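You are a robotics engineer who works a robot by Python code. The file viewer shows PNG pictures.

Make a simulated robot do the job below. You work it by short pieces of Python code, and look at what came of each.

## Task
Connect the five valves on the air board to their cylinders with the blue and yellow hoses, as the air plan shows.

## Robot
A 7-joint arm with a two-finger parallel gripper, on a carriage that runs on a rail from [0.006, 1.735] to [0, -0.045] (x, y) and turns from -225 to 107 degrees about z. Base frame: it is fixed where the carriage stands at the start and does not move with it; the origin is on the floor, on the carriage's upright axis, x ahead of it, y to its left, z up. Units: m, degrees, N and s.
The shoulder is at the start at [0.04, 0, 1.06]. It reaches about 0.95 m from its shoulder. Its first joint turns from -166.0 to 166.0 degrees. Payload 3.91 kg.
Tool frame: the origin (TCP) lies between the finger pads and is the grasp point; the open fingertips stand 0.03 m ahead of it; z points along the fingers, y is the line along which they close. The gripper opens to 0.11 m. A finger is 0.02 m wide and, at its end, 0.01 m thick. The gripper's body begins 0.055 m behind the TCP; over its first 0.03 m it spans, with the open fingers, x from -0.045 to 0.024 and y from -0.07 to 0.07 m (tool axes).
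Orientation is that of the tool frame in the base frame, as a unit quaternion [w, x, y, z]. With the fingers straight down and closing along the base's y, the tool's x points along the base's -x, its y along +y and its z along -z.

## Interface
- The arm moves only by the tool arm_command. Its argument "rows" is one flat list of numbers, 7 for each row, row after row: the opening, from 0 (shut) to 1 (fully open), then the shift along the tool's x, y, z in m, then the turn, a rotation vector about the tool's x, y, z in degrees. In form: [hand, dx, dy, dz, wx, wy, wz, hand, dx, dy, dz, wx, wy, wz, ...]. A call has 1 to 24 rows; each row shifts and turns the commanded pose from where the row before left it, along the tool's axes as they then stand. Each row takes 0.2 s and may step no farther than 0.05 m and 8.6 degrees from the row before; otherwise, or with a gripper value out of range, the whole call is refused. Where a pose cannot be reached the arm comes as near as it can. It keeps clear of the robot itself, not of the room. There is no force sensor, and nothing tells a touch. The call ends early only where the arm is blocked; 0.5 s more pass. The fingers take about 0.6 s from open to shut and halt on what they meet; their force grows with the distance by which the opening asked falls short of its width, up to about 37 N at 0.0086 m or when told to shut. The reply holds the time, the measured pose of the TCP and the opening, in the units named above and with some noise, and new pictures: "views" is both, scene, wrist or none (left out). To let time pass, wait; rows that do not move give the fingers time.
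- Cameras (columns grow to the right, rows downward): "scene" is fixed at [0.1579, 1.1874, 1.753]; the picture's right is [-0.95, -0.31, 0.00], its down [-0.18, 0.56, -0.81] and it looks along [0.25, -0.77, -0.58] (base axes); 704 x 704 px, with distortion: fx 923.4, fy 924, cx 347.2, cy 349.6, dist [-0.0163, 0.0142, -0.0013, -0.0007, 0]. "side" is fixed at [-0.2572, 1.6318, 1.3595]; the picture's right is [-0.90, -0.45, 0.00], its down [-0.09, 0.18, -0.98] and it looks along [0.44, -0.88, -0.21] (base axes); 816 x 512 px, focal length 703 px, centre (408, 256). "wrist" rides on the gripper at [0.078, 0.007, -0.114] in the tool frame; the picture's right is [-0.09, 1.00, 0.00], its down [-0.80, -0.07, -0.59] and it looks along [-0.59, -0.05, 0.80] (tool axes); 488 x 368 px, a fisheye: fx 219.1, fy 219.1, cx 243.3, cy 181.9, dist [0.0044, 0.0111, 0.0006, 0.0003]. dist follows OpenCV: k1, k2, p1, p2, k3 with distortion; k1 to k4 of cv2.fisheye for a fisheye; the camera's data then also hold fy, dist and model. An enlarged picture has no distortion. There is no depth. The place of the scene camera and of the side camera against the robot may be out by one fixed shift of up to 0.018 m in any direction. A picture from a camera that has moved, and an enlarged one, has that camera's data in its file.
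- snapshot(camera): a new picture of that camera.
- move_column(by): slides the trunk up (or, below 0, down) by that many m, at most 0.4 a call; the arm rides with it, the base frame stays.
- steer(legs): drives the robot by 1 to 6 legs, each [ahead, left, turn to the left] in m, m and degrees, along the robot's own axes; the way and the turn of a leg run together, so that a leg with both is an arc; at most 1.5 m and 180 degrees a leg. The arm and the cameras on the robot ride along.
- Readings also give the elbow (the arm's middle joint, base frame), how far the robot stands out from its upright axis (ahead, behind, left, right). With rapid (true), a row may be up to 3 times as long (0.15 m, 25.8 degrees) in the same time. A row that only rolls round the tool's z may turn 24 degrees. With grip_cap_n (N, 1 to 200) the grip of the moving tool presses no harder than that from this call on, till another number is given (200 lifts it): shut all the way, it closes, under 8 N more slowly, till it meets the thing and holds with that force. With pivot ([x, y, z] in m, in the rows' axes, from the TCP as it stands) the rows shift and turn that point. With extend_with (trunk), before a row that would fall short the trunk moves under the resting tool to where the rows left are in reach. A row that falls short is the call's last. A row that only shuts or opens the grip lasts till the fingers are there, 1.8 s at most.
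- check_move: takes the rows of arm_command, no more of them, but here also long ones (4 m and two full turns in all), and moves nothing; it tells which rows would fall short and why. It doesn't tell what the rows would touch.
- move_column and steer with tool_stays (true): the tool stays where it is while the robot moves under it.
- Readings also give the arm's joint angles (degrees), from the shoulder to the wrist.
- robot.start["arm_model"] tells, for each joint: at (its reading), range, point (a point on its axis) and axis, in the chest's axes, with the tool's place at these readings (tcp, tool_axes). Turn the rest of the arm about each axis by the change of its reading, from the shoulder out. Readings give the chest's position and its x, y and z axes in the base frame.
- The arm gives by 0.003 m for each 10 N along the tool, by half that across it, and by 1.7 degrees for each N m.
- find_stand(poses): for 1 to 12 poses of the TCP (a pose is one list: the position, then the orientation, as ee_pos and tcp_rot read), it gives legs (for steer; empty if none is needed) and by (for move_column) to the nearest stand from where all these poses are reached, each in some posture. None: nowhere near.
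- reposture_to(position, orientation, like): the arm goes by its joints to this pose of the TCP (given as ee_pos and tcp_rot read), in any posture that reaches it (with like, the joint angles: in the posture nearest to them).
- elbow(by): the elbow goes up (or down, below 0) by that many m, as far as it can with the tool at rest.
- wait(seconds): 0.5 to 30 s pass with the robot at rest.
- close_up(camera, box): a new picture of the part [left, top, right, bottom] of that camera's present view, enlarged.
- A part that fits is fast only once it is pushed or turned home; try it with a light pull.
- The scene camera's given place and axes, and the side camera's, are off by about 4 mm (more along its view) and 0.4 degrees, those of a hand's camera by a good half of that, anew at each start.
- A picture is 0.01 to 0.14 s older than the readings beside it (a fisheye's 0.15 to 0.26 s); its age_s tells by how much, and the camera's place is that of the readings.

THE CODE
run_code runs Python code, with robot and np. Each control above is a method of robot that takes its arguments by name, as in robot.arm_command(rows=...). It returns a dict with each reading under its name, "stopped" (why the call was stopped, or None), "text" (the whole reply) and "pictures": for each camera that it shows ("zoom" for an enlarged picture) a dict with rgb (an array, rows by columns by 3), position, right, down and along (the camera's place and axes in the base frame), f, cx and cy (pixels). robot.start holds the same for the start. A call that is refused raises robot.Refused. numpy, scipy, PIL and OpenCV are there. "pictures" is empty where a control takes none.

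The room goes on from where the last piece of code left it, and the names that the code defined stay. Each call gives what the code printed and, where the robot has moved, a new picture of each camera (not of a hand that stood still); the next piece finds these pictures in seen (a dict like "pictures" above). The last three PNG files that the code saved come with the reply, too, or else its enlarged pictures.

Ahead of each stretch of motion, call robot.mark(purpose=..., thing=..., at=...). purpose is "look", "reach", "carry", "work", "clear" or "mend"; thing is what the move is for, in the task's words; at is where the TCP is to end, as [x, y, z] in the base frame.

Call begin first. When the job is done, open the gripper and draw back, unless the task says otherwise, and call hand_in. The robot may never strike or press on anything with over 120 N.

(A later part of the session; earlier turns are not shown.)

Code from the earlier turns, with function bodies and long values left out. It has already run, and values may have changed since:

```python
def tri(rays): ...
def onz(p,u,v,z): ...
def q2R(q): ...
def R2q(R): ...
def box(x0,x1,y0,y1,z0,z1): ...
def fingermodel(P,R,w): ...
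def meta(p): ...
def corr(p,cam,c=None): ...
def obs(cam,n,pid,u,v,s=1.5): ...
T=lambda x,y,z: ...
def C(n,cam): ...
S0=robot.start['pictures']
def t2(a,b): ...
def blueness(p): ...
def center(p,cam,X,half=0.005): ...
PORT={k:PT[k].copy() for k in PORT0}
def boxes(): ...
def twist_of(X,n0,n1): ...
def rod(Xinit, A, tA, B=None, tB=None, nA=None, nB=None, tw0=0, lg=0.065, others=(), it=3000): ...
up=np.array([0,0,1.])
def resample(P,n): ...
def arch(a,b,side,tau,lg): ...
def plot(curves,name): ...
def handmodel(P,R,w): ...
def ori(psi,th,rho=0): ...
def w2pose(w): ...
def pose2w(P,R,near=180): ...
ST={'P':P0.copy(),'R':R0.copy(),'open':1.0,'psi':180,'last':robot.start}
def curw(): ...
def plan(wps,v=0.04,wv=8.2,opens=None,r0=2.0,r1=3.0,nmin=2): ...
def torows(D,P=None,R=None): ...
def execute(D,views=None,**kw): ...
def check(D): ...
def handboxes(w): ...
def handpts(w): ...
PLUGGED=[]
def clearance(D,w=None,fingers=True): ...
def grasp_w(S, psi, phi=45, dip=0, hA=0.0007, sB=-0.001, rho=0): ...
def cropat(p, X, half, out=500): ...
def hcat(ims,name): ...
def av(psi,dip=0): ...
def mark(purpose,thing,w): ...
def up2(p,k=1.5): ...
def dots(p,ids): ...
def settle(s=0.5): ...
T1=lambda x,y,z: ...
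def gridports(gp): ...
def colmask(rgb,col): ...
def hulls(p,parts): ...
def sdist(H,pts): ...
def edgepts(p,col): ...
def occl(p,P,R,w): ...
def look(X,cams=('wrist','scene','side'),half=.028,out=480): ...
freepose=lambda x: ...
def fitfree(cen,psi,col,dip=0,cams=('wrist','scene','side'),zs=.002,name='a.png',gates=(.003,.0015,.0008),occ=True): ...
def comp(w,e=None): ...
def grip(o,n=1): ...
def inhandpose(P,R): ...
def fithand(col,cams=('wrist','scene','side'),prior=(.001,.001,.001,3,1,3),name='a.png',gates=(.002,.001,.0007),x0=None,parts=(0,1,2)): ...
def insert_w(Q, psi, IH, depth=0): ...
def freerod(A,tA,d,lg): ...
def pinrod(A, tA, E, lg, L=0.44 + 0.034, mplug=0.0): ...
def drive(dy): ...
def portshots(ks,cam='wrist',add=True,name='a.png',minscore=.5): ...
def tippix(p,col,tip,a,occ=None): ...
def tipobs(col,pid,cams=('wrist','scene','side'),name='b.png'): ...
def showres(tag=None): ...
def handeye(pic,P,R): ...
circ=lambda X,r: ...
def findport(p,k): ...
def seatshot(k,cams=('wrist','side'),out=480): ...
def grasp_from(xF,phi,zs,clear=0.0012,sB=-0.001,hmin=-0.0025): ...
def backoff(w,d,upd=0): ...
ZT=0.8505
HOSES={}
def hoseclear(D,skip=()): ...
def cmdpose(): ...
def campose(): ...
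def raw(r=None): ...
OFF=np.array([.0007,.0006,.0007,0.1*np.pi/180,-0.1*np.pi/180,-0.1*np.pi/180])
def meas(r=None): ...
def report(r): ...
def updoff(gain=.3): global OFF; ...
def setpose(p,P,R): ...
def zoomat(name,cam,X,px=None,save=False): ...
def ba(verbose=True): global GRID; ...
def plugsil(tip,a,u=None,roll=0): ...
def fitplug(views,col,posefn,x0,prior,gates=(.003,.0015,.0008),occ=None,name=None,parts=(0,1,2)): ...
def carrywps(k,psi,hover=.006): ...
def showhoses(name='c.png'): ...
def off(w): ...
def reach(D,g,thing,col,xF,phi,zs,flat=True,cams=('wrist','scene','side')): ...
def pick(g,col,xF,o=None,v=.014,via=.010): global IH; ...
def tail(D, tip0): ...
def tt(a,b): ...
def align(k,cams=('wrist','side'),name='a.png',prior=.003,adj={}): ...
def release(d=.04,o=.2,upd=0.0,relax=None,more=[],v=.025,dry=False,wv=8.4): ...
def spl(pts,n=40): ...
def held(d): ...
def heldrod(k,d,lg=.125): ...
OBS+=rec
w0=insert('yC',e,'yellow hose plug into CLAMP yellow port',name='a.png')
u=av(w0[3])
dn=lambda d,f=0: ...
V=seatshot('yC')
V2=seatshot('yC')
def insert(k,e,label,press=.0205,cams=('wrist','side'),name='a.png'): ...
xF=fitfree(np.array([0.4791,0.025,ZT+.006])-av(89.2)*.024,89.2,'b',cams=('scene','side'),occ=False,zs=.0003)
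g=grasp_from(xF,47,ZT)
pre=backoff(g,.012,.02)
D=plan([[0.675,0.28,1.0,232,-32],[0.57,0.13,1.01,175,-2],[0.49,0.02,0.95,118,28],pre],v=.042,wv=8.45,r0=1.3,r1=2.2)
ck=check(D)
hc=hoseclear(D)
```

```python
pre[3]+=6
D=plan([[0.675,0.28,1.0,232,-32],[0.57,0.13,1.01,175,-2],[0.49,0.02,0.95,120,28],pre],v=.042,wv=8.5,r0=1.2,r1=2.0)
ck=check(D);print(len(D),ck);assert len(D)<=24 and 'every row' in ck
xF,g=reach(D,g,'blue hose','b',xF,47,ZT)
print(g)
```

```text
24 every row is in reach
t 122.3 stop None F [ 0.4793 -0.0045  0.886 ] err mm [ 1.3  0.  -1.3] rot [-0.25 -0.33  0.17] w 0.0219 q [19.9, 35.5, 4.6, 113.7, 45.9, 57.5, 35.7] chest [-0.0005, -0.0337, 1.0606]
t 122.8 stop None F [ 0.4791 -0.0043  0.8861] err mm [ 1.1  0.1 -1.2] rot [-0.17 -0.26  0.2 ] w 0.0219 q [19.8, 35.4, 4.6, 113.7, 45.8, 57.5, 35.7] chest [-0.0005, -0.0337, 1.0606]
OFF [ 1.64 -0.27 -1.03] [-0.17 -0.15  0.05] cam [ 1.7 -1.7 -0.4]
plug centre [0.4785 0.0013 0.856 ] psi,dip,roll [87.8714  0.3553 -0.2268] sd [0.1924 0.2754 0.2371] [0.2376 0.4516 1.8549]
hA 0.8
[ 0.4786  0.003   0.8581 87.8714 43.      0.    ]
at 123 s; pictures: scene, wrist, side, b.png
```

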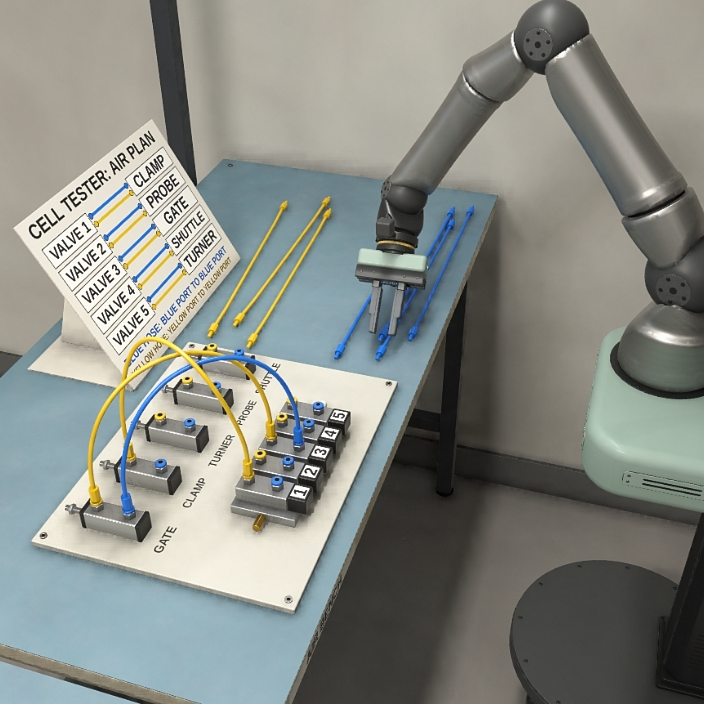

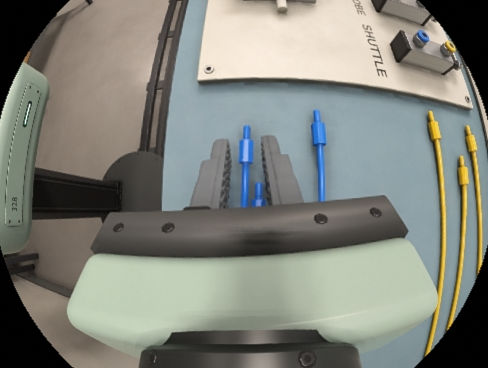

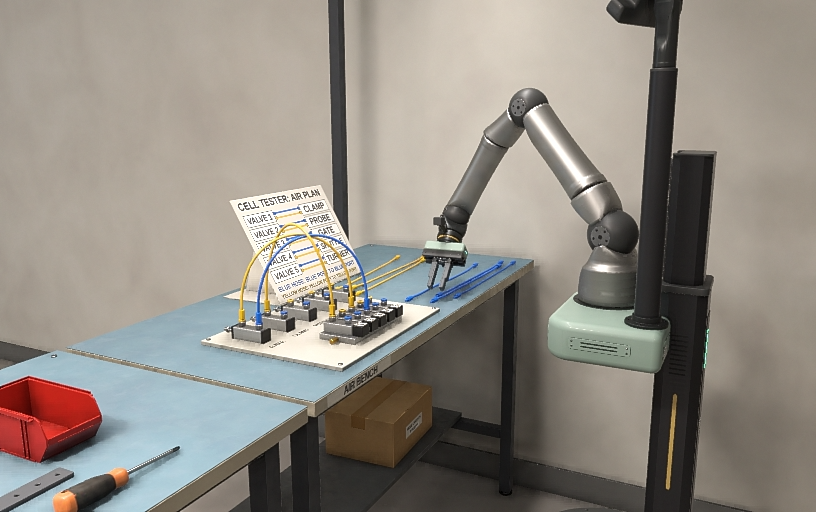

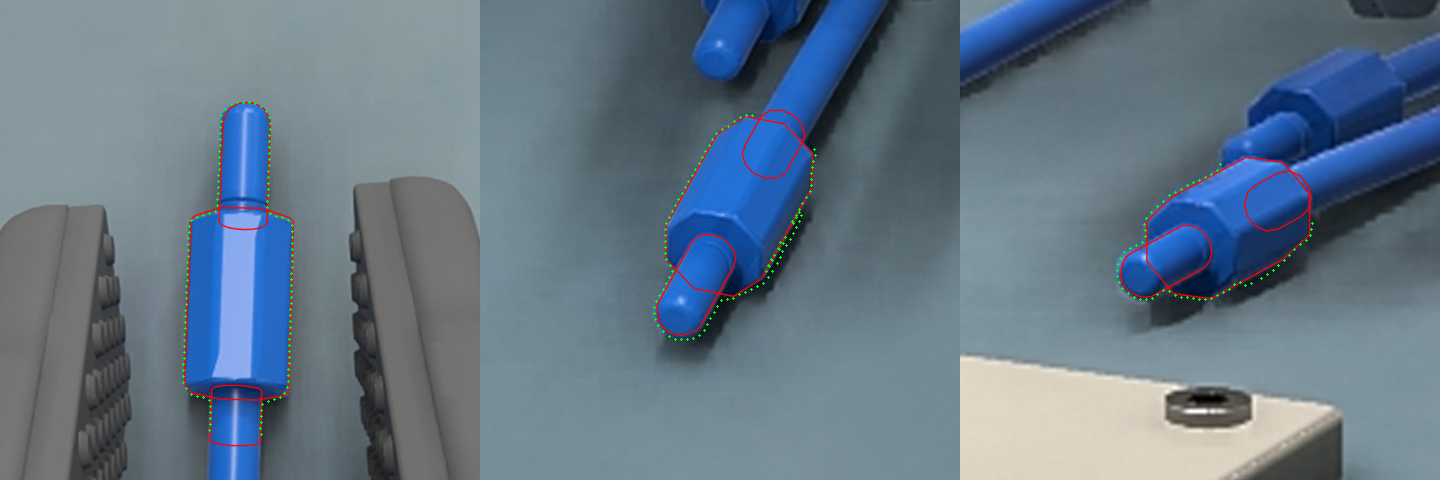

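```python
g[:3]-=av(g[3])*.0005
pick(g,'b',xF)
hov=carrywps('b1',160,.007);w=curw()
wps=[w+np.r_[-.001,.003,.03,0,-4,0],[0.468,0.09,0.97,90,10],[0.462,0.20,0.995,100,-25],[0.462,0.31,0.985,128,-45],[0.492,0.375,0.965,152,-47],hov+np.r_[-.003,0,.012,0,0,0],hov]
D=plan(wps,v=.036,wv=8.2,r1=3.5);ck=check(D);hc=hoseclear(D)
print(len(D),ck,clearance(D[2:]),hc,tail(D,[0.462,-0.479])[-1])
assert 'every row' in ck and min([v[0] for v in hc.values()]+[99])>12 and len(D)<=24 and 0.0095<ST['last']['width']<.0125
mark('carry','blue hose',hov)
r=execute(D);r=settle();updoff()
e,rec=align('b1',cams=('wrist','side'),name='b.png');showhoses()
```

```text
t 124.3 stop None F [0.4787 0.0027 0.858 ] err mm [ 1.8 -0.  -1.2] rot [-0.29 -0.2   0.22] w 0.0107 q [20.7, 37.6, 5.7, 117.1, 51.9, 51.2, 33.2] chest [-0.0005, -0.0337, 1.0606]
t 124.8 stop None F [0.4787 0.0027 0.8581] err mm [ 1.8 -0.  -1.1] rot [-0.29 -0.2   0.22] w 0.0107 q [20.7, 37.6, 5.7, 117.1, 51.9, 51.2, 33.2] chest [-0.0005, -0.0337, 1.0606]
OFF [ 1.67 -0.25 -1.16] [-0.18 -0.16  0.08] cam [ 1.8 -0.6 -2.7]
expected [-1.8058 -0.0686 30.2739] [47.1725  0.      0.    ]
in hand [-1.2726 -0.2309 30.2486] [47.9551 -0.2448 -0.0119] sd [0.2721 0.0829 0.516 ] [0.8536 0.2257 1.9957] tip [0.4791 0.0257 0.8572] axis [0.0315 0.9994 0.0136]
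21 every row is in reach {'fingers': (24.1, 18), 'body': (94.0, 18), 'cam': (112.7, 18)} {'bGf': (34, 14), 'bGb': (31, 11), 'yCf': (30, 20)} [ 0.4657 -0.0142  0.0045]
t 129.4 stop None F [0.5089 0.3851 0.9382] err mm [ 1.4  1.4 -3.4] rot [-0.07 -0.22 -0.34] w 0.0107 q [-60.3, 41.8, -4.0, 92.2, -60.8, 52.8, 119.6] chest [-0.0005, -0.0336, 1.0608]
t 130.0 stop None F [0.5089 0.385  0.9384] err mm [ 1.4  1.2 -3.3] rot [ 0.05 -0.19 -0.27] w 0.0107 q [-60.3, 41.8, -4.0, 92.3, -60.7, 52.8, 119.6] chest [-0.0005, -0.0337, 1.0608]
OFF [ 1.75 -0.01 -1.67] [-0.12 -0.17 -0.02] cam [ 2.7 -0.5 -2.2]
wrist port [-0.15  1.08] 0.95 tip [ 0.1  -0.35] -0.02
side port [ 0.   -0.35] 0.71 tip [-0.79  0.99] -0.01
predicted port-tip [-0.2003 -0.1491 -6.5729] measured [-1.1207 -0.1539 -4.8904] sd [0.292  0.1967 0.2325] res [-0.  -0.4  0.1  0.5]
at 130 s; pictures: scene, wrist, side, a.png, b.png, c.png
```

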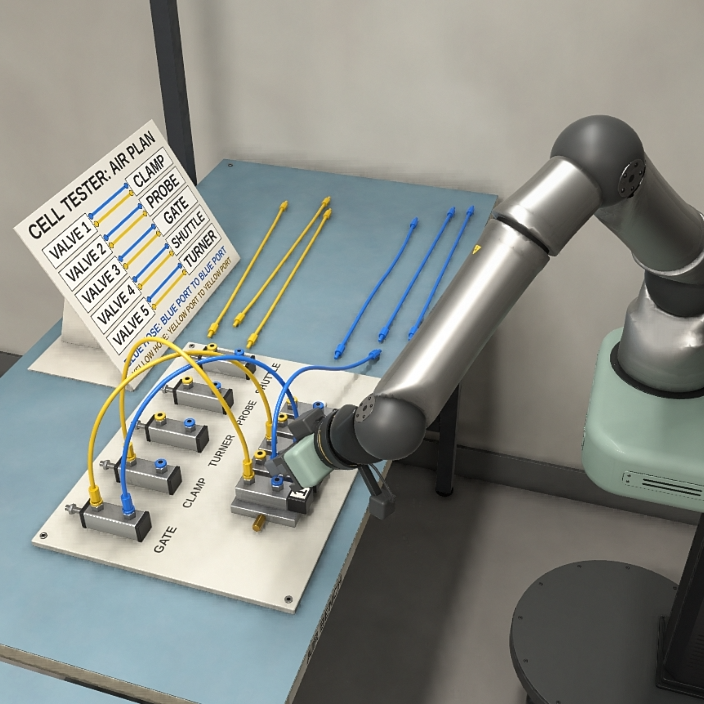

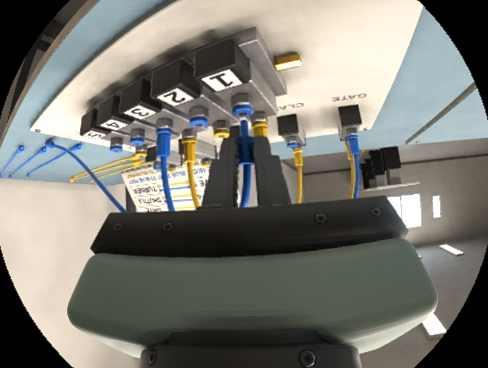

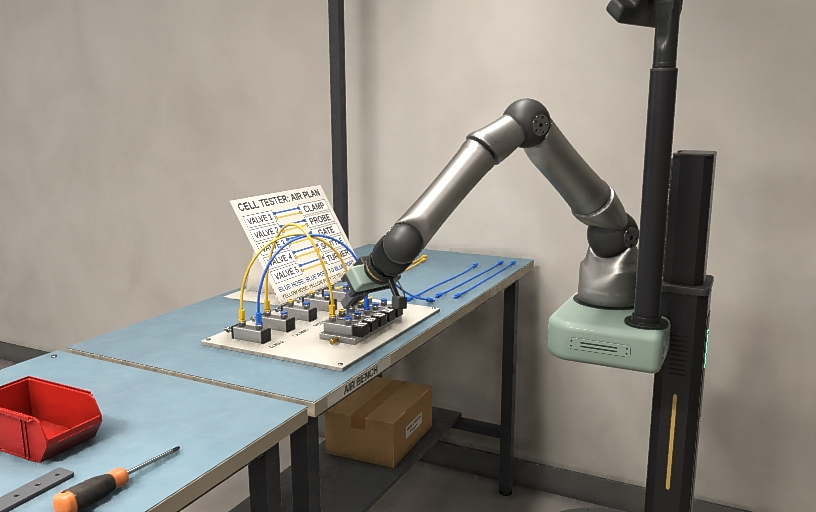

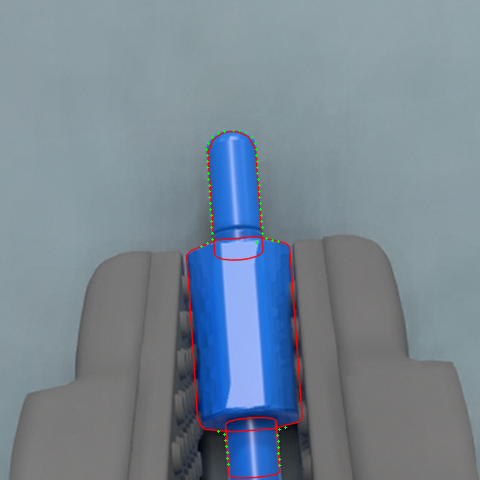

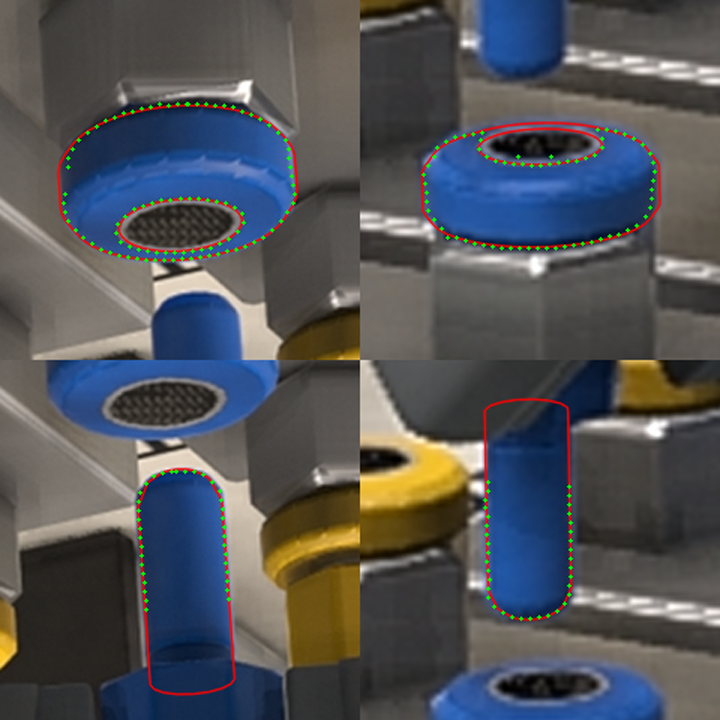

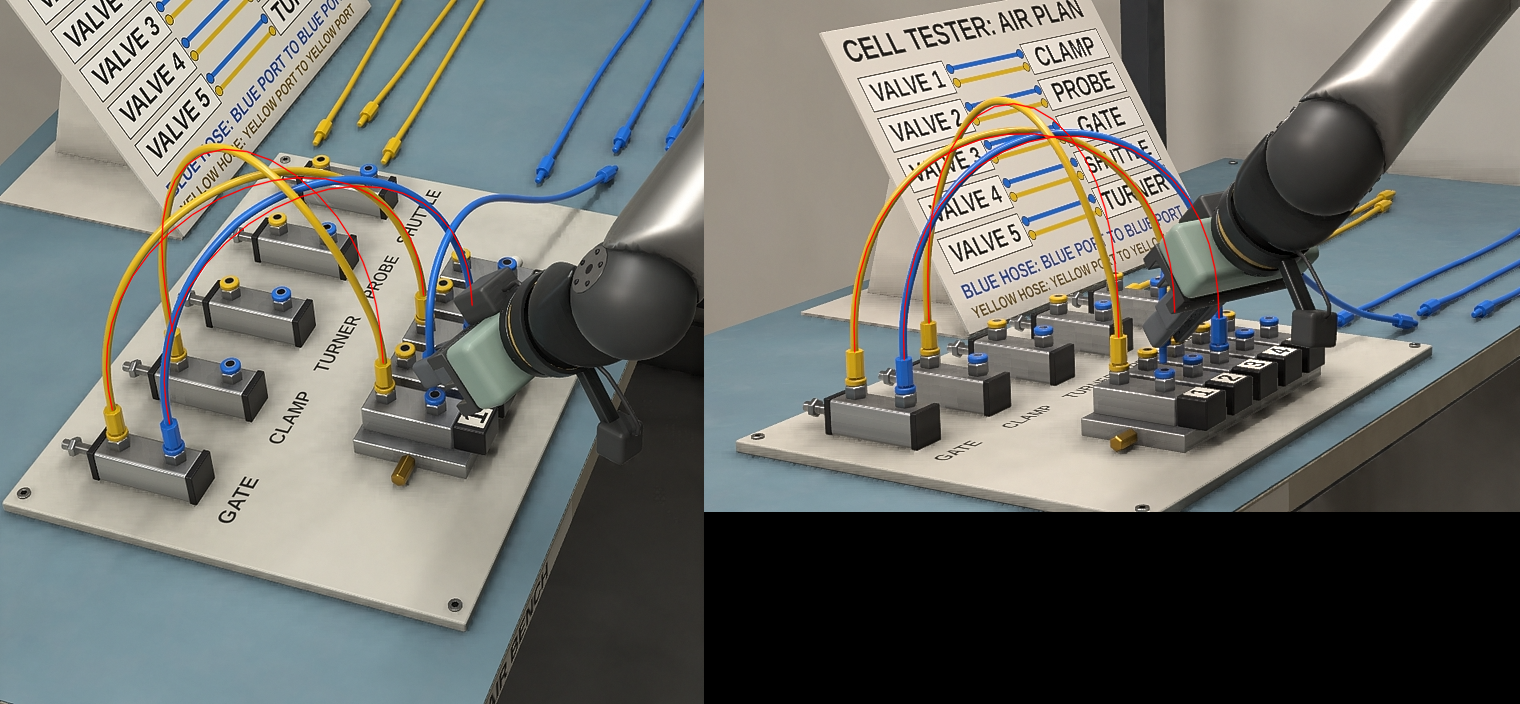

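```python
OBS+=rec
w0=insert('b1',e,'blue hose plug into valve 1 blue port',name='b.png')
c0=onz(C(S0['scene'],'scene'),374,355,ZT+.010);print(c0)
xF=fitfree(c0,264,'b',dip=18,cams=('scene','side'),occ=False,gates=(.006,.003,.0015,.0008))
```

```text
t 131.1 stop None F [0.5073 0.3833 0.9292] err mm [ 1.  -0.3 -0.6] rot [-0.04 -0.44 -0.17] w 0.0107 q [-60.8, 42.7, -4.4, 92.6, -61.4, 52.2, 121.2] chest [-0.0007, -0.0338, 1.0609]
t 132.6 stop None F [0.508  0.3847 0.9204] err mm [ 2.1  0.9 -5.7] rot [ 0.12 -0.1  -0.13] w 0.0107 q [-60.8, 43.3, -4.6, 92.9, -61.6, 51.3, 121.7] chest [-0.0001, -0.0334, 1.0604]
t 133.1 stop None F [0.5079 0.3847 0.9204] err mm [ 2.1  0.9 -5.8] rot [ 0.15  0.05 -0.12] w 0.0107 q [-60.8, 43.3, -4.6, 92.9, -61.5, 51.3, 121.7] chest [-0.0001, -0.0334, 1.0607]
pull deflection mm -4.1
[0.485  0.021  0.8605]
plug centre [0.4854 0.0177 0.8594] psi,dip,roll [260.8879  16.3676 -10.5586] sd [0.3983 0.9154 0.5044] [0.4366 0.3267 2.3964]
at 133 s; pictures: scene, wrist, side, b.png, a.png
```

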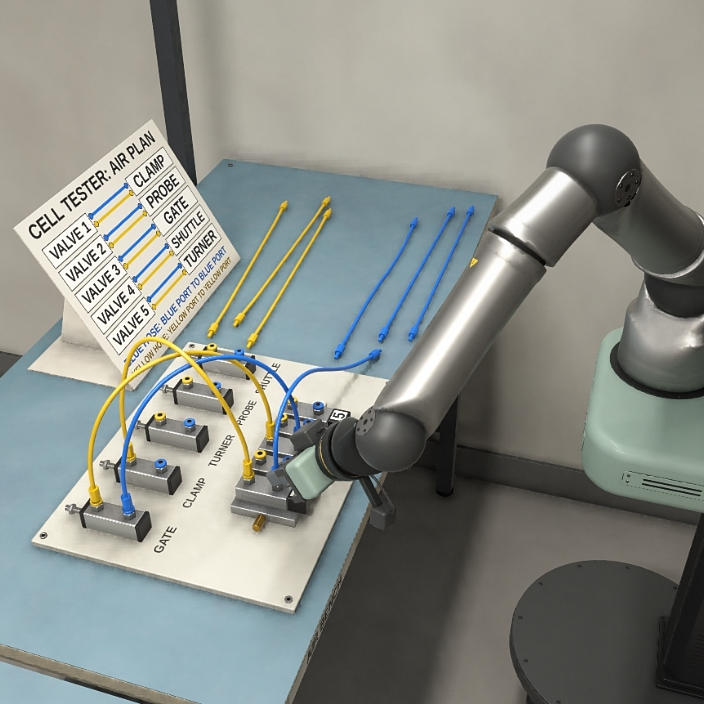

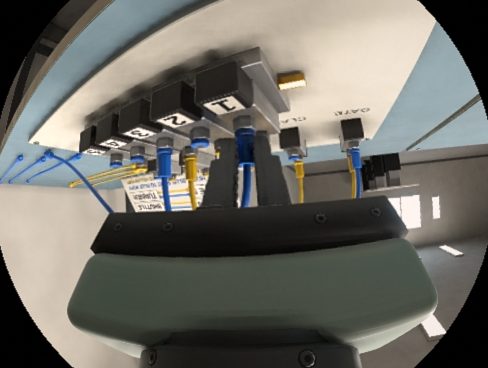

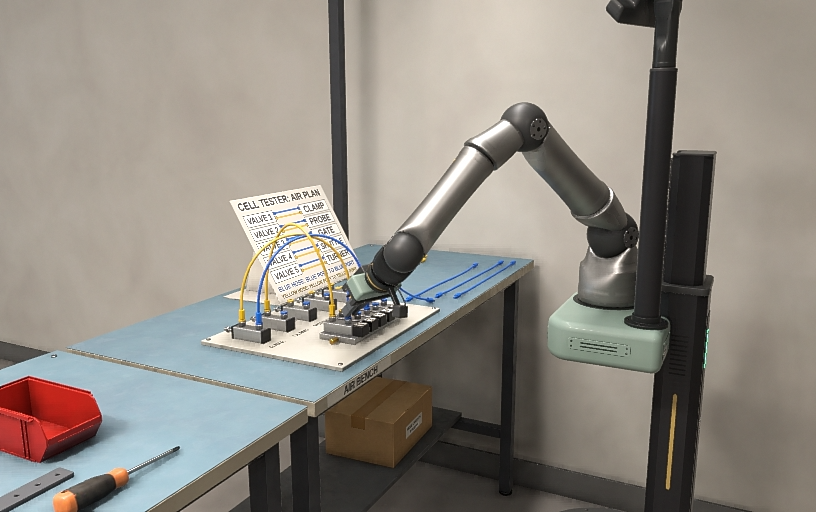

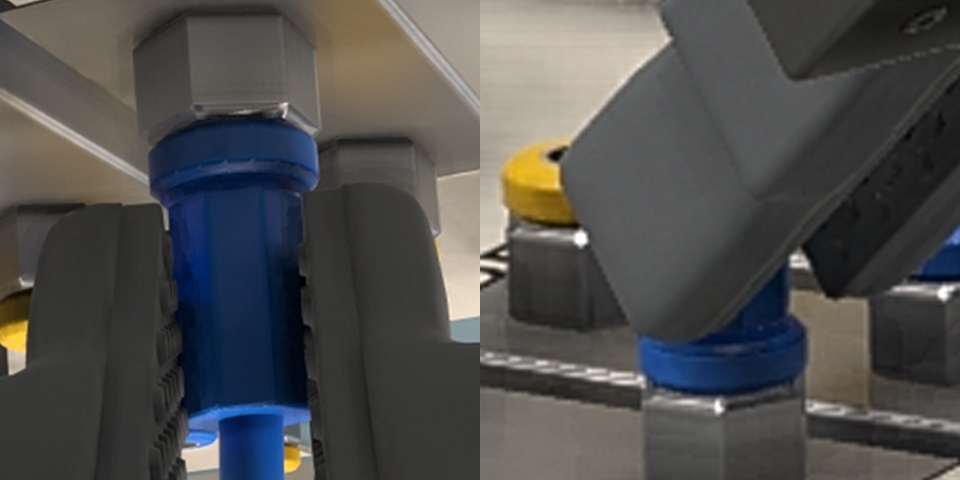

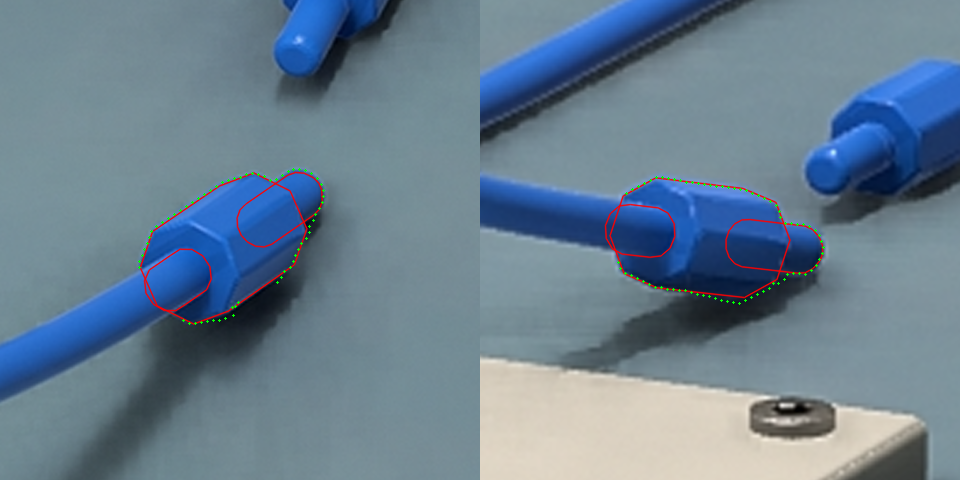

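```python
PLUGGED.append('b1')
def insert(k,e,label,press=.0205,cams=('wrist','side'),name='a.png'):
    w0=curw();w0[:2]+=e[:2];w0[2]+=e[2];u=av(w0[3])   # w0: tip level with the collar
    dn=lambda d,f=0:w0+np.r_[-up*d-u*f,0,0,0]
    mark('work',label,dn(.0133))
    r=execute(plan([dn(-.0015),dn(.007)],v=.0045,r0=1,r1=1))
    P,R=raw();dz=(P-ST['P']-OFF[:3])[2]
    if dz>.0042: print('did not enter');return w0
    D=np.array([np.r_[dn(d,f),0] for d,f in [(.0115,.0008),(.0165,.0019),(press,.0028),(press,.0028),(press,.0028),(.0155,.0009),(.0112,-.0004)]])
    r=execute(D);r=settle();print('pull deflection mm',((raw()[0]-ST['P']-OFF[:3])[2]*1000).round(1))
    V=seatshot(k,cams);hcat([v['rgb'] for v in V],name);return w0
def curhose(k,xF): return pinrod(PORT[k]+up*.021,up,xF[:3]+av(xF[3],xF[4])*.024,.125,mplug=.03)
HOSES['cur']=curhose('b1',xF)
r=release(relax=w0+np.r_[0,0,-.0135,0,0,0],d=.045)
g=grasp_from(xF,45,ZT);pre=backoff(g,.014,.02)
D=plan([[0.445,0.35,1.0,180,-36],[0.445,0.21,1.02,212,-10],[0.475,0.075,0.97,245,16],pre],v=.04,wv=8.4,r0=1.5,r1=2.5)
ck=check(D);hc=hoseclear(D);print(g,len(D),ck,clearance(D),hc)
assert 'every row' in ck and min([v[0] for v in hc.values()]+[99])>15 and len(D)<=24
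xF,g=reach(D,g,'free end of the blue hose','b',xF,45,ZT,flat=False);print(g,clearance([np.r_[g,.2]]))
```

```text
t 134.7 stop None F [0.4755 0.3949 0.9526] err mm [ 0.6 -0.  -0.8] rot [ 0.08 -0.05 -0.01] w 0.0218 q [-63.2, 39.6, -3.3, 93.9, -59.3, 55.3, 120.5] chest [-0.0006, -0.0338, 1.0608]
hA -2.5
[  0.4852   0.0163   0.8575 260.8879  28.6324   0.    ] 18 every row is in reach {'fingers': (34.4, 17), 'body': (88.2, 17), 'cam': (150.8, 0)} {'curf': (34, 0)}
t 138.7 stop None F [0.4887 0.0233 0.8883] err mm [ 2.4  0.4 -1.4] rot [-0.2   0.11 -0.04] w 0.0218 q [-9.0, 34.7, 13.9, 107.8, -37.9, 60.8, -33.8] chest [-0.0004, -0.0337, 1.0608]
t 139.2 stop None F [0.4885 0.0232 0.8886] err mm [ 2.3  0.2 -1.1] rot [-0.29 -0.   -0.17] w 0.0218 q [-9.0, 34.7, 13.9, 107.9, -37.9, 60.7, -33.8] chest [-0.0005, -0.0337, 1.0608]
OFF [ 1.91 -0.01 -1.44] [-0.17 -0.12 -0.07] cam [ 2.3 -0.6 -0.5]
plug centre [0.4857 0.0162 0.8587] psi,dip,roll [261.4641  16.8176 -12.159 ] sd [0.1944 0.2875 0.2821] [0.2642 0.3769 2.02  ]
hA -2.5
[  0.4854   0.0147   0.8568 261.4641  28.1824   0.    ] {'fingers': (1.6, 0), 'body': (55.9, 0), 'cam': (140.7, 0)}
at 139 s; pictures: scene, wrist, side, b.png
```

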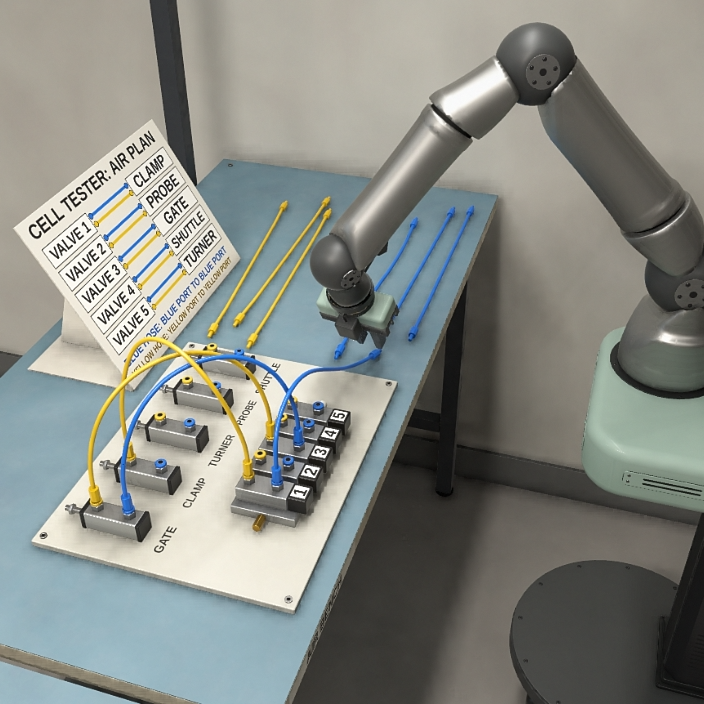

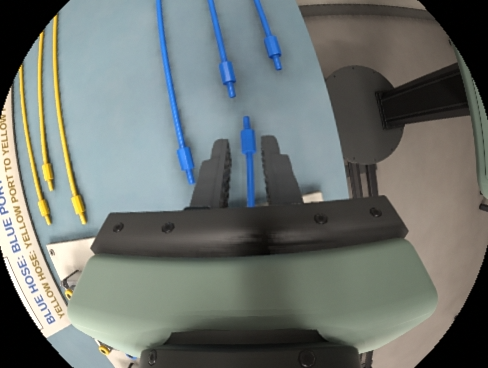

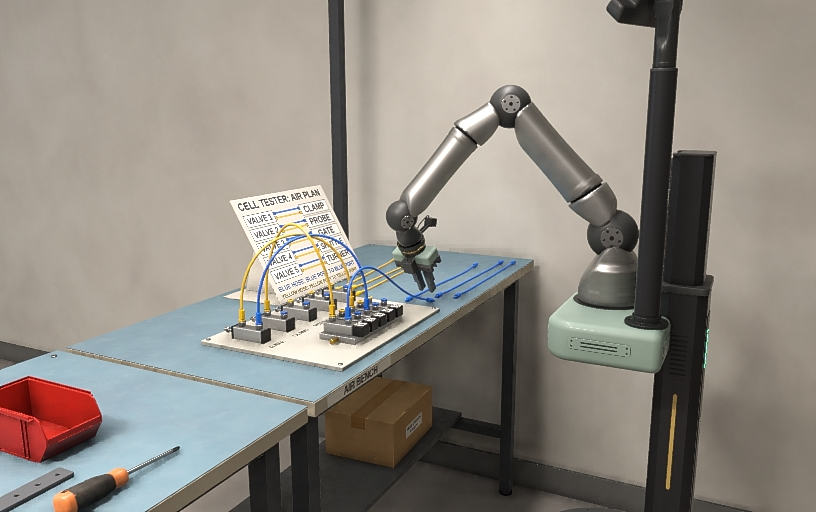

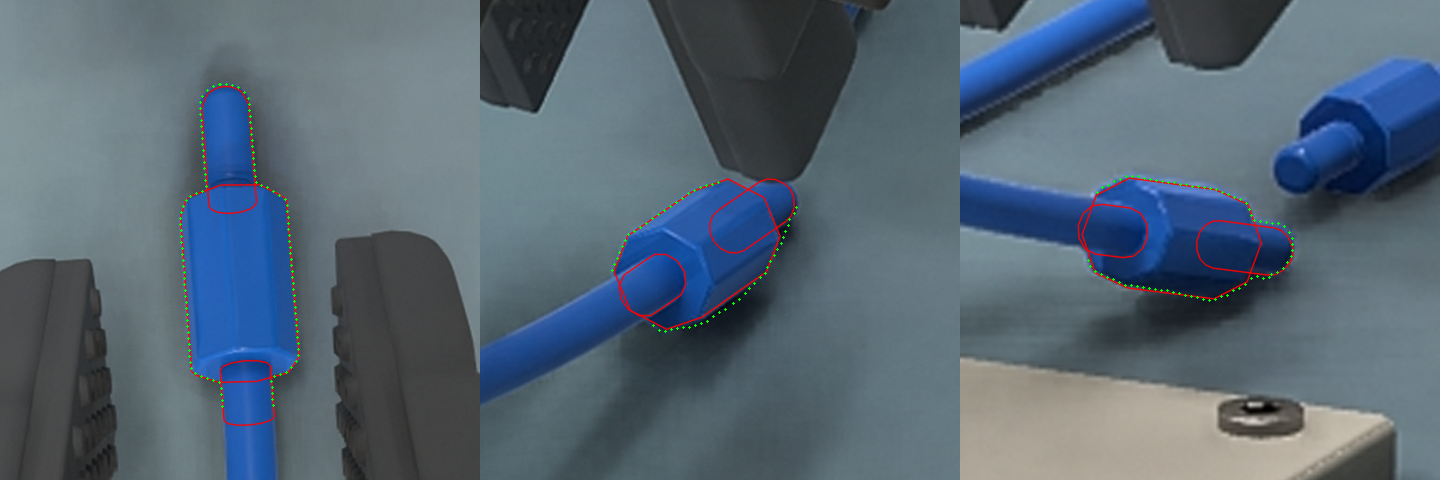

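```python
pick(g,'b',xF);del HOSES['cur']
hov=carrywps('bC',273,.007);w=curw()
wps=[w+np.r_[0,.003,.035,0,0,0],[0.53,0.08,1.0,265,17],[0.60,0.17,1.06,270,-5],[0.662,0.29,1.045,273,-31],[0.673,0.373,0.985,273,-43],hov+np.r_[0,0,.018,0,0,0],hov]
D=plan(wps,v=.034,wv=8.2,r1=3.5);ck=check(D);hc=hoseclear(D)
print(len(D),ck,clearance(D[2:]),hc)
assert 'every row' in ck and min([v[0] for v in hc.values()]+[99])>12 and len(D)<=24 and 0.0095<ST['last']['width']<.0128
mark('carry','free end of the blue hose',hov)
r=execute(D);r=settle();updoff()
e,rec=align('bC',cams=('wrist','scene','side'),name='b.png');showhoses()
```

```text
t 141.0 stop None F [0.4851 0.0148 0.857 ] err mm [ 1.6  0.  -1.3] rot [-0.08 -0.18 -0.2 ] w 0.0114 q [-7.9, 37.5, 13.9, 109.7, -41.0, 56.3, -31.2] chest [-0.0005, -0.0337, 1.0609]
t 141.5 stop None F [0.4851 0.0148 0.857 ] err mm [ 1.6  0.  -1.3] rot [-0.08 -0.18 -0.2 ] w 0.0114 q [-7.9, 37.4, 13.9, 109.7, -41.0, 56.3, -31.2] chest [-0.0005, -0.0337, 1.0609]
OFF [ 1.76 -0.1  -1.39] [-0.15 -0.12 -0.09] cam [ 0.5 -1.2 -1. ]
expected [-0.5408 -0.0967 27.6193] [44.8673  0.      0.    ]
in hand [-0.4602 -0.0949 27.4391] [45.6361  0.1881 -0.0695] sd [0.276  0.088  0.5026] [0.8421 0.2434 1.9922] tip [ 0.4821 -0.0066  0.8523] axis [-0.1468 -0.9498 -0.2765]
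20 every row is in reach {'fingers': (23.1, 17), 'body': (72.4, 17), 'cam': (51.1, 17)} {'yGb': (23, 16), 'yCf': (23, 16), 'yCb': (13, 17)}
t 145.9 stop None F [0.6743 0.3914 0.9301] err mm [ 2.2 -0.3 -2.2] rot [-0.13  0.02  0.1 ] w 0.0114 q [-4.0, 67.3, 43.8, 54.1, 4.9, 51.2, -77.1] chest [-0.0005, -0.0337, 1.0609]
t 146.4 stop None F [0.6742 0.3916 0.93  ] err mm [ 2.1 -0.  -2.3] rot [-0.06  0.1   0.13] w 0.0114 q [-4.1, 67.3, 43.7, 54.1, 4.8, 51.2, -77.0] chest [-0.0005, -0.0337, 1.0609]
OFF [ 1.87 -0.21 -1.59] [-0.13 -0.04 -0.02] cam [ 2.1 -1.2 -1.7]
wrist port [0.4 0.7] 0.74 tip [-0.24 -0.48] -0.18
scene port [-0.11  0.06] 1.07 tip [ 0.19 -0.3 ] -0.04
side port [ 0.01 -0.32] 0.64 tip [ 0.31 -0.72] 0.08
predicted port-tip [-0.1485  0.2124 -6.7498] measured [-0.7637  1.7266 -6.3299] sd [0.1134 0.2498 0.2096] res [ 0.3 -0.7 -0.1 -0.1  0.6  1. ]
at 146 s; pictures: scene, wrist, side, a.png, b.png, c.png
```

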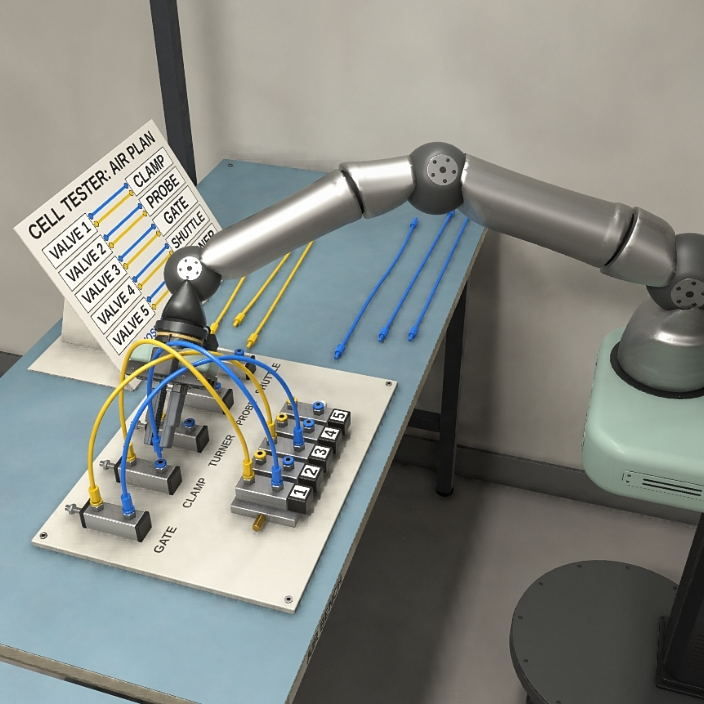

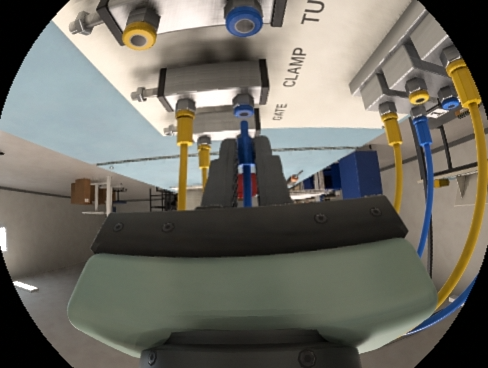

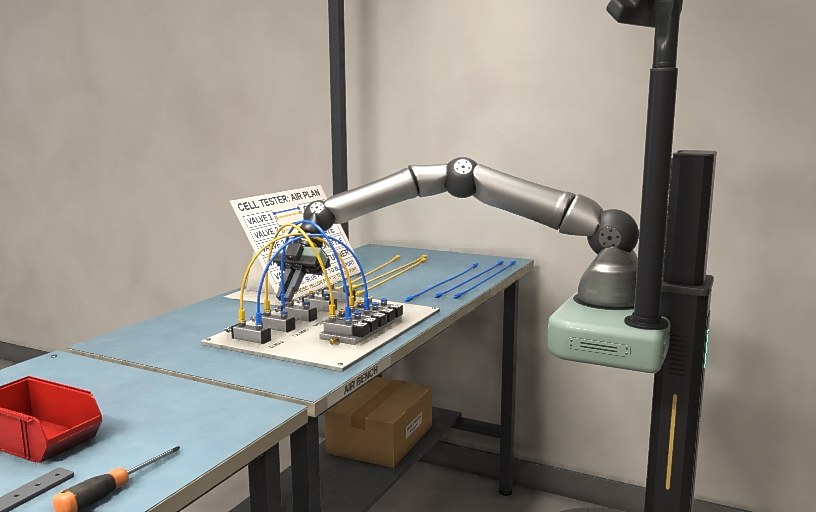

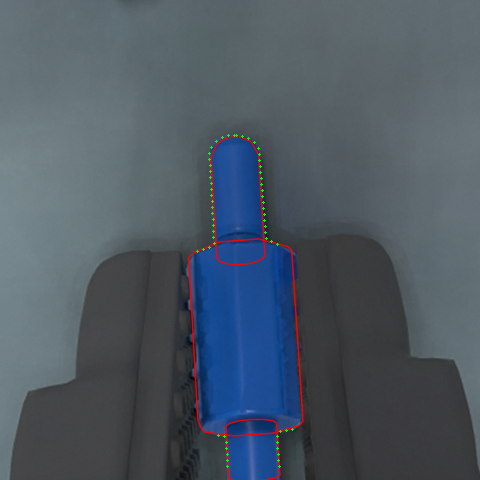

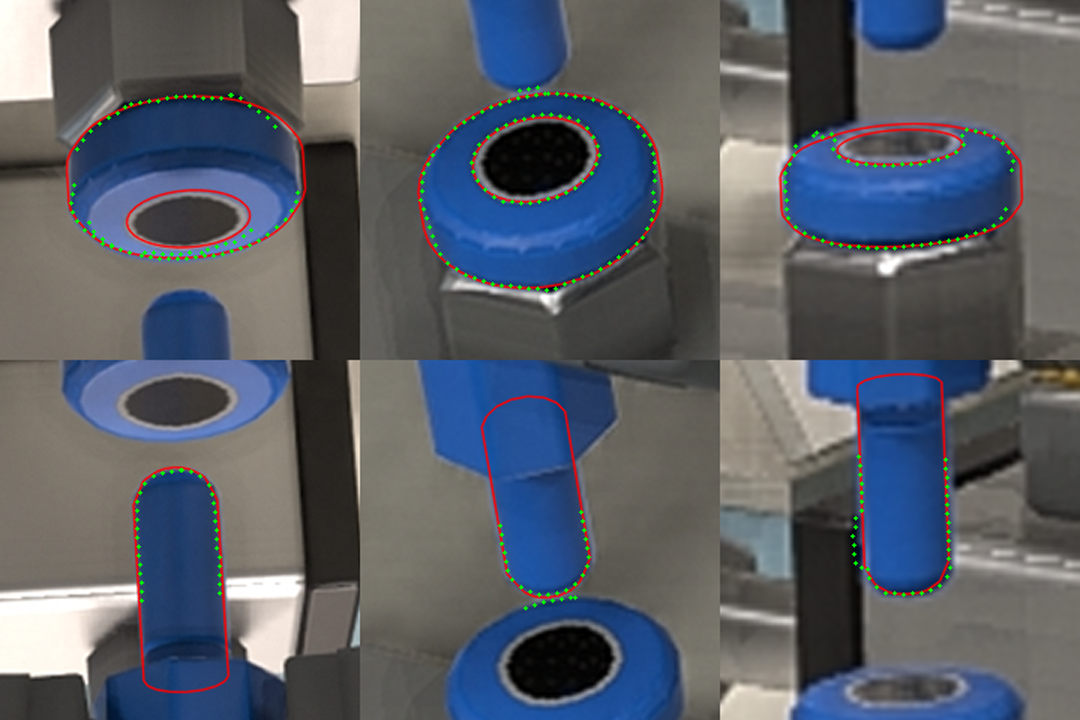

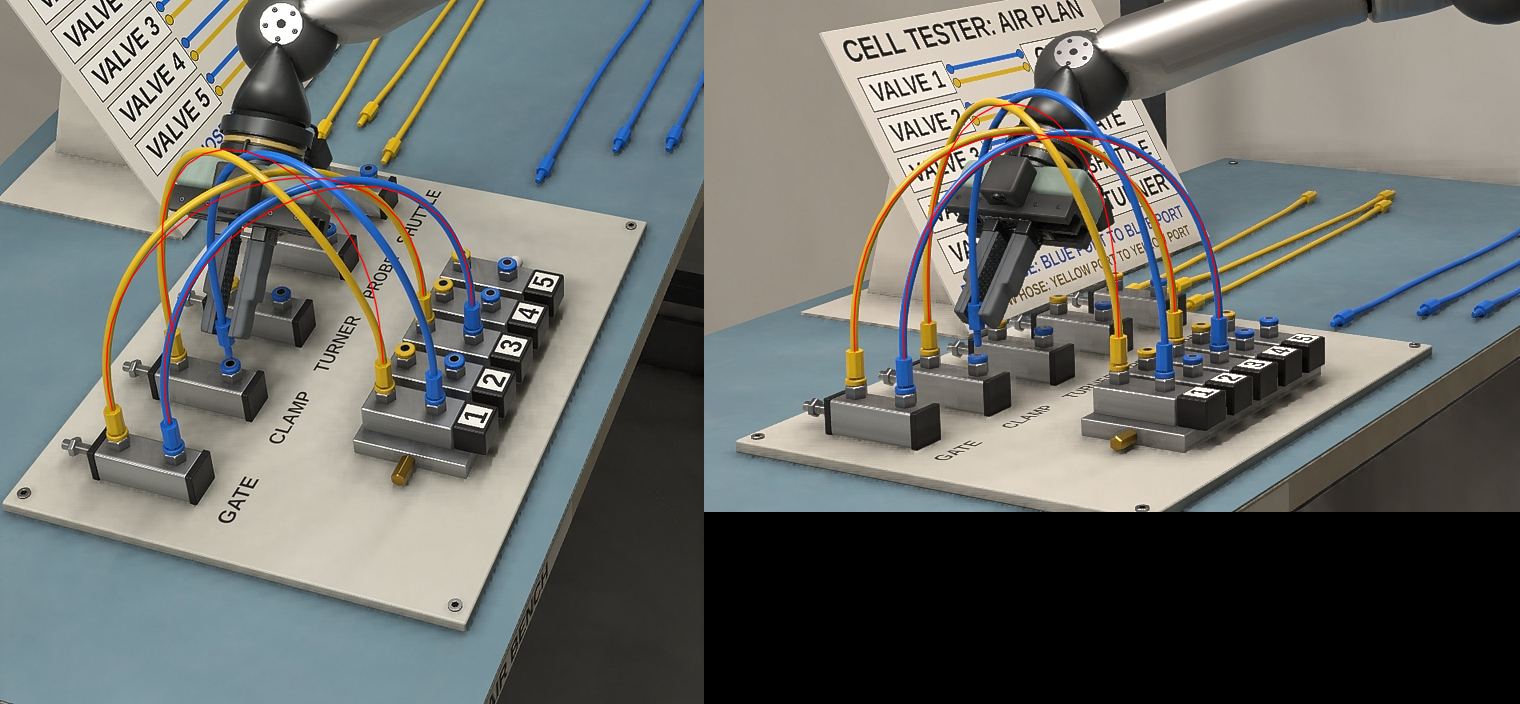

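```python
OBS+=rec
w0=insert('bC',e,'blue hose plug into CLAMP blue port',name='a.png',cams=('wrist','scene','side'))
```

```text
t 147.9 stop None F [0.6741 0.393  0.9184] err mm [ 2.8 -0.3 -0.5] rot [0.05 0.15 0.23] w 0.0114 q [-4.1, 68.4, 43.8, 54.3, 4.8, 50.2, -77.8] chest [-0.0006, -0.0338, 1.0609]
t 149.4 stop None F [0.6736 0.3933 0.9114] err mm [ 2.2  0.4 -3.3] rot [-0.24  0.13  0.05] w 0.0114 q [-4.2, 68.8, 43.6, 54.3, 4.6, 49.8, -77.9] chest [-0.0003, -0.0335, 1.0606]
t 149.9 stop None F [0.6735 0.3933 0.9114] err mm [ 2.2  0.3 -3.4] rot [-0.28  0.17  0.16] w 0.0114 q [-4.3, 68.8, 43.5, 54.2, 4.6, 49.9, -77.8] chest [-0.0002, -0.0336, 1.0608]
pull deflection mm -1.7
at 150 s; pictures: scene, wrist, side, a.png
```

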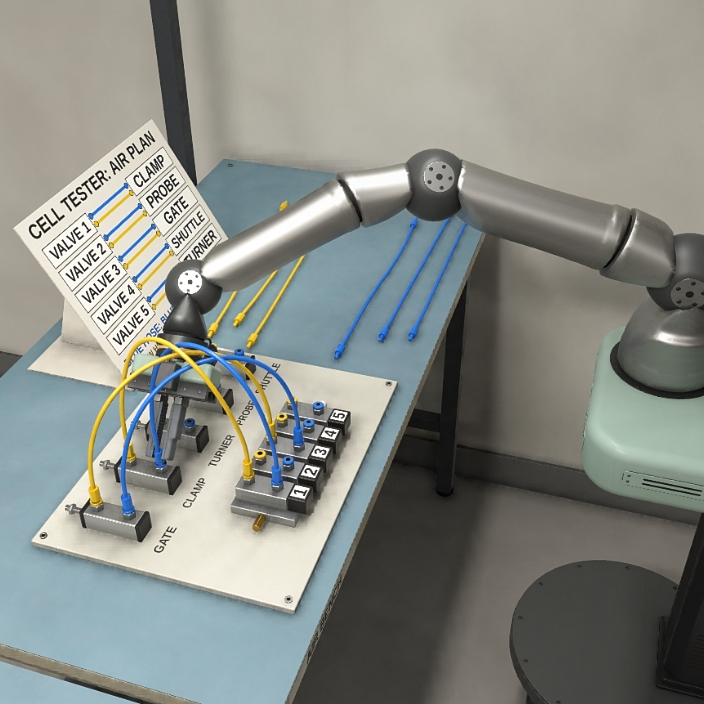

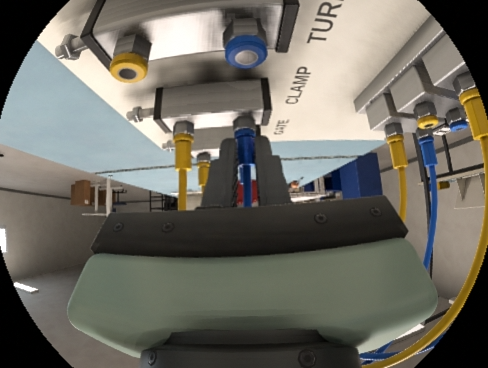

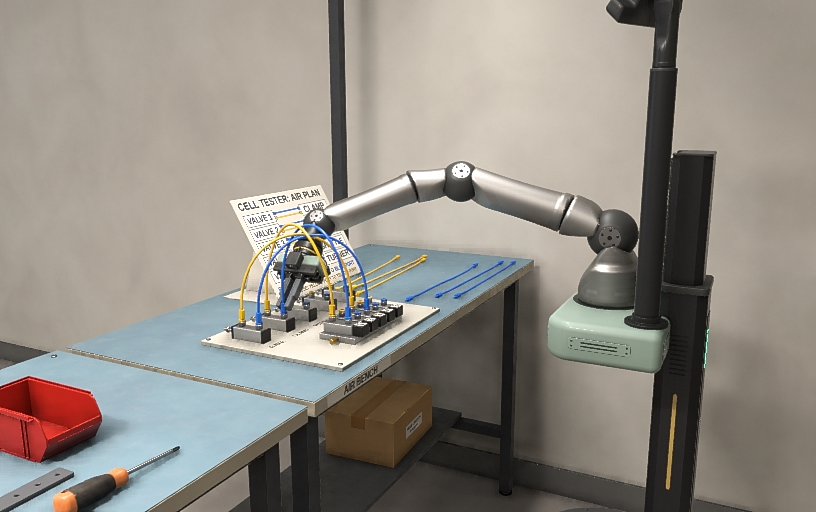

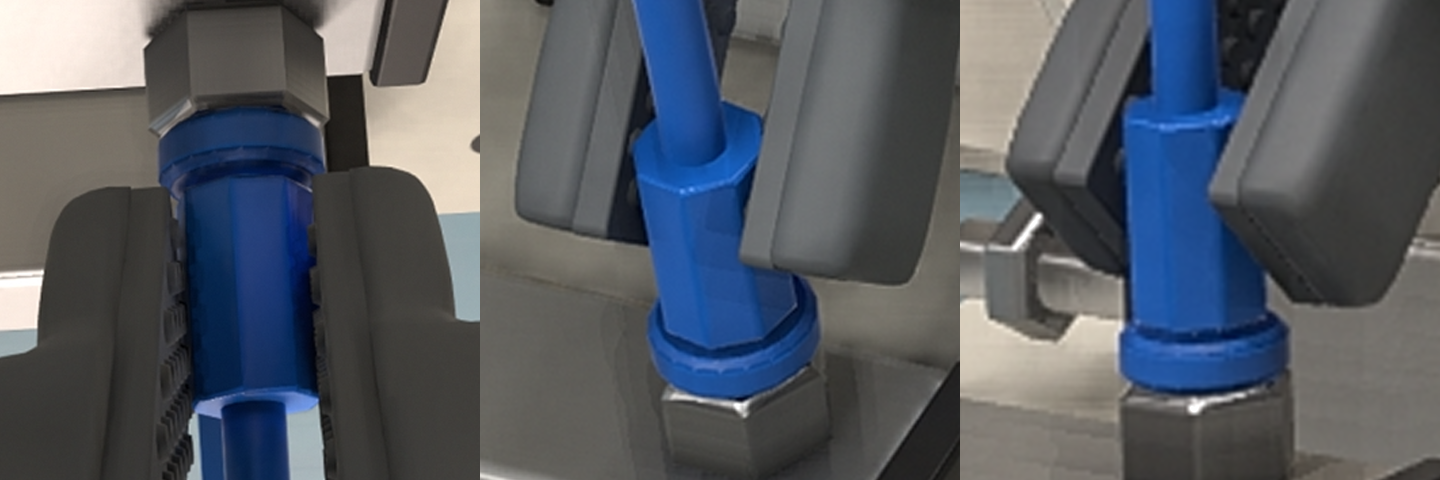

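```python
PLUGGED.append('bC');HOSES['bC']=arch('b1','bC',1,180,.125)[0][1:-1]
r=release(relax=w0+np.r_[0,0,-.0133,0,0,0],d=.045)
xF=fitfree(np.array([0.691,0.057,ZT+.006])-av(93.2)*.024,93.2,'y',cams=('scene',),occ=False,zs=.0002);xF[4]=0
xF[:5]=*(np.array([0.6912,0.0572,ZT+.006])-av(92.5)*.024),92.5,0
g=grasp_from(xF,47,ZT);pre=backoff(g,.012,.02);pre[3]+=14
D=plan([[0.675,0.27,0.995,238,-31],[0.68,0.14,1.0,182,-2],[0.69,0.055,0.945,133,25],pre],v=.042,wv=8.5,r0=1.2,r1=2.0)
ck=check(np.vstack([D]));hc=hoseclear(D);print(g,len(D),ck,clearance(D),hc);showhoses()
```

```text
t 151.5 stop None F [0.6745 0.3612 0.9434] err mm [ 1.6 -0.1 -0.8] rot [-0.38 -0.3   0.23] w 0.0224 q [-0.1, 64.8, 44.6, 58.1, 5.2, 51.2, -78.5] chest [-0.0005, -0.0338, 1.0609]
plug centre [0.692  0.033  0.8565] psi,dip,roll [ 92.4359   1.2869 -12.9818] sd [0.1616 0.3881 0.1996] [0.6055 0.9525 3.0961]
hA 1.2
[ 0.6922  0.0349  0.8585 92.5    43.      0.    ] 24 every row is in reach {'fingers': (30.0, 23), 'body': (71.9, 23), 'cam': (76.0, 0)} {'yGb': (38, 1), 'yCf': (36, 0), 'bCf': (26, 0)}
at 152 s; pictures: scene, wrist, side, a.png, c.png
```

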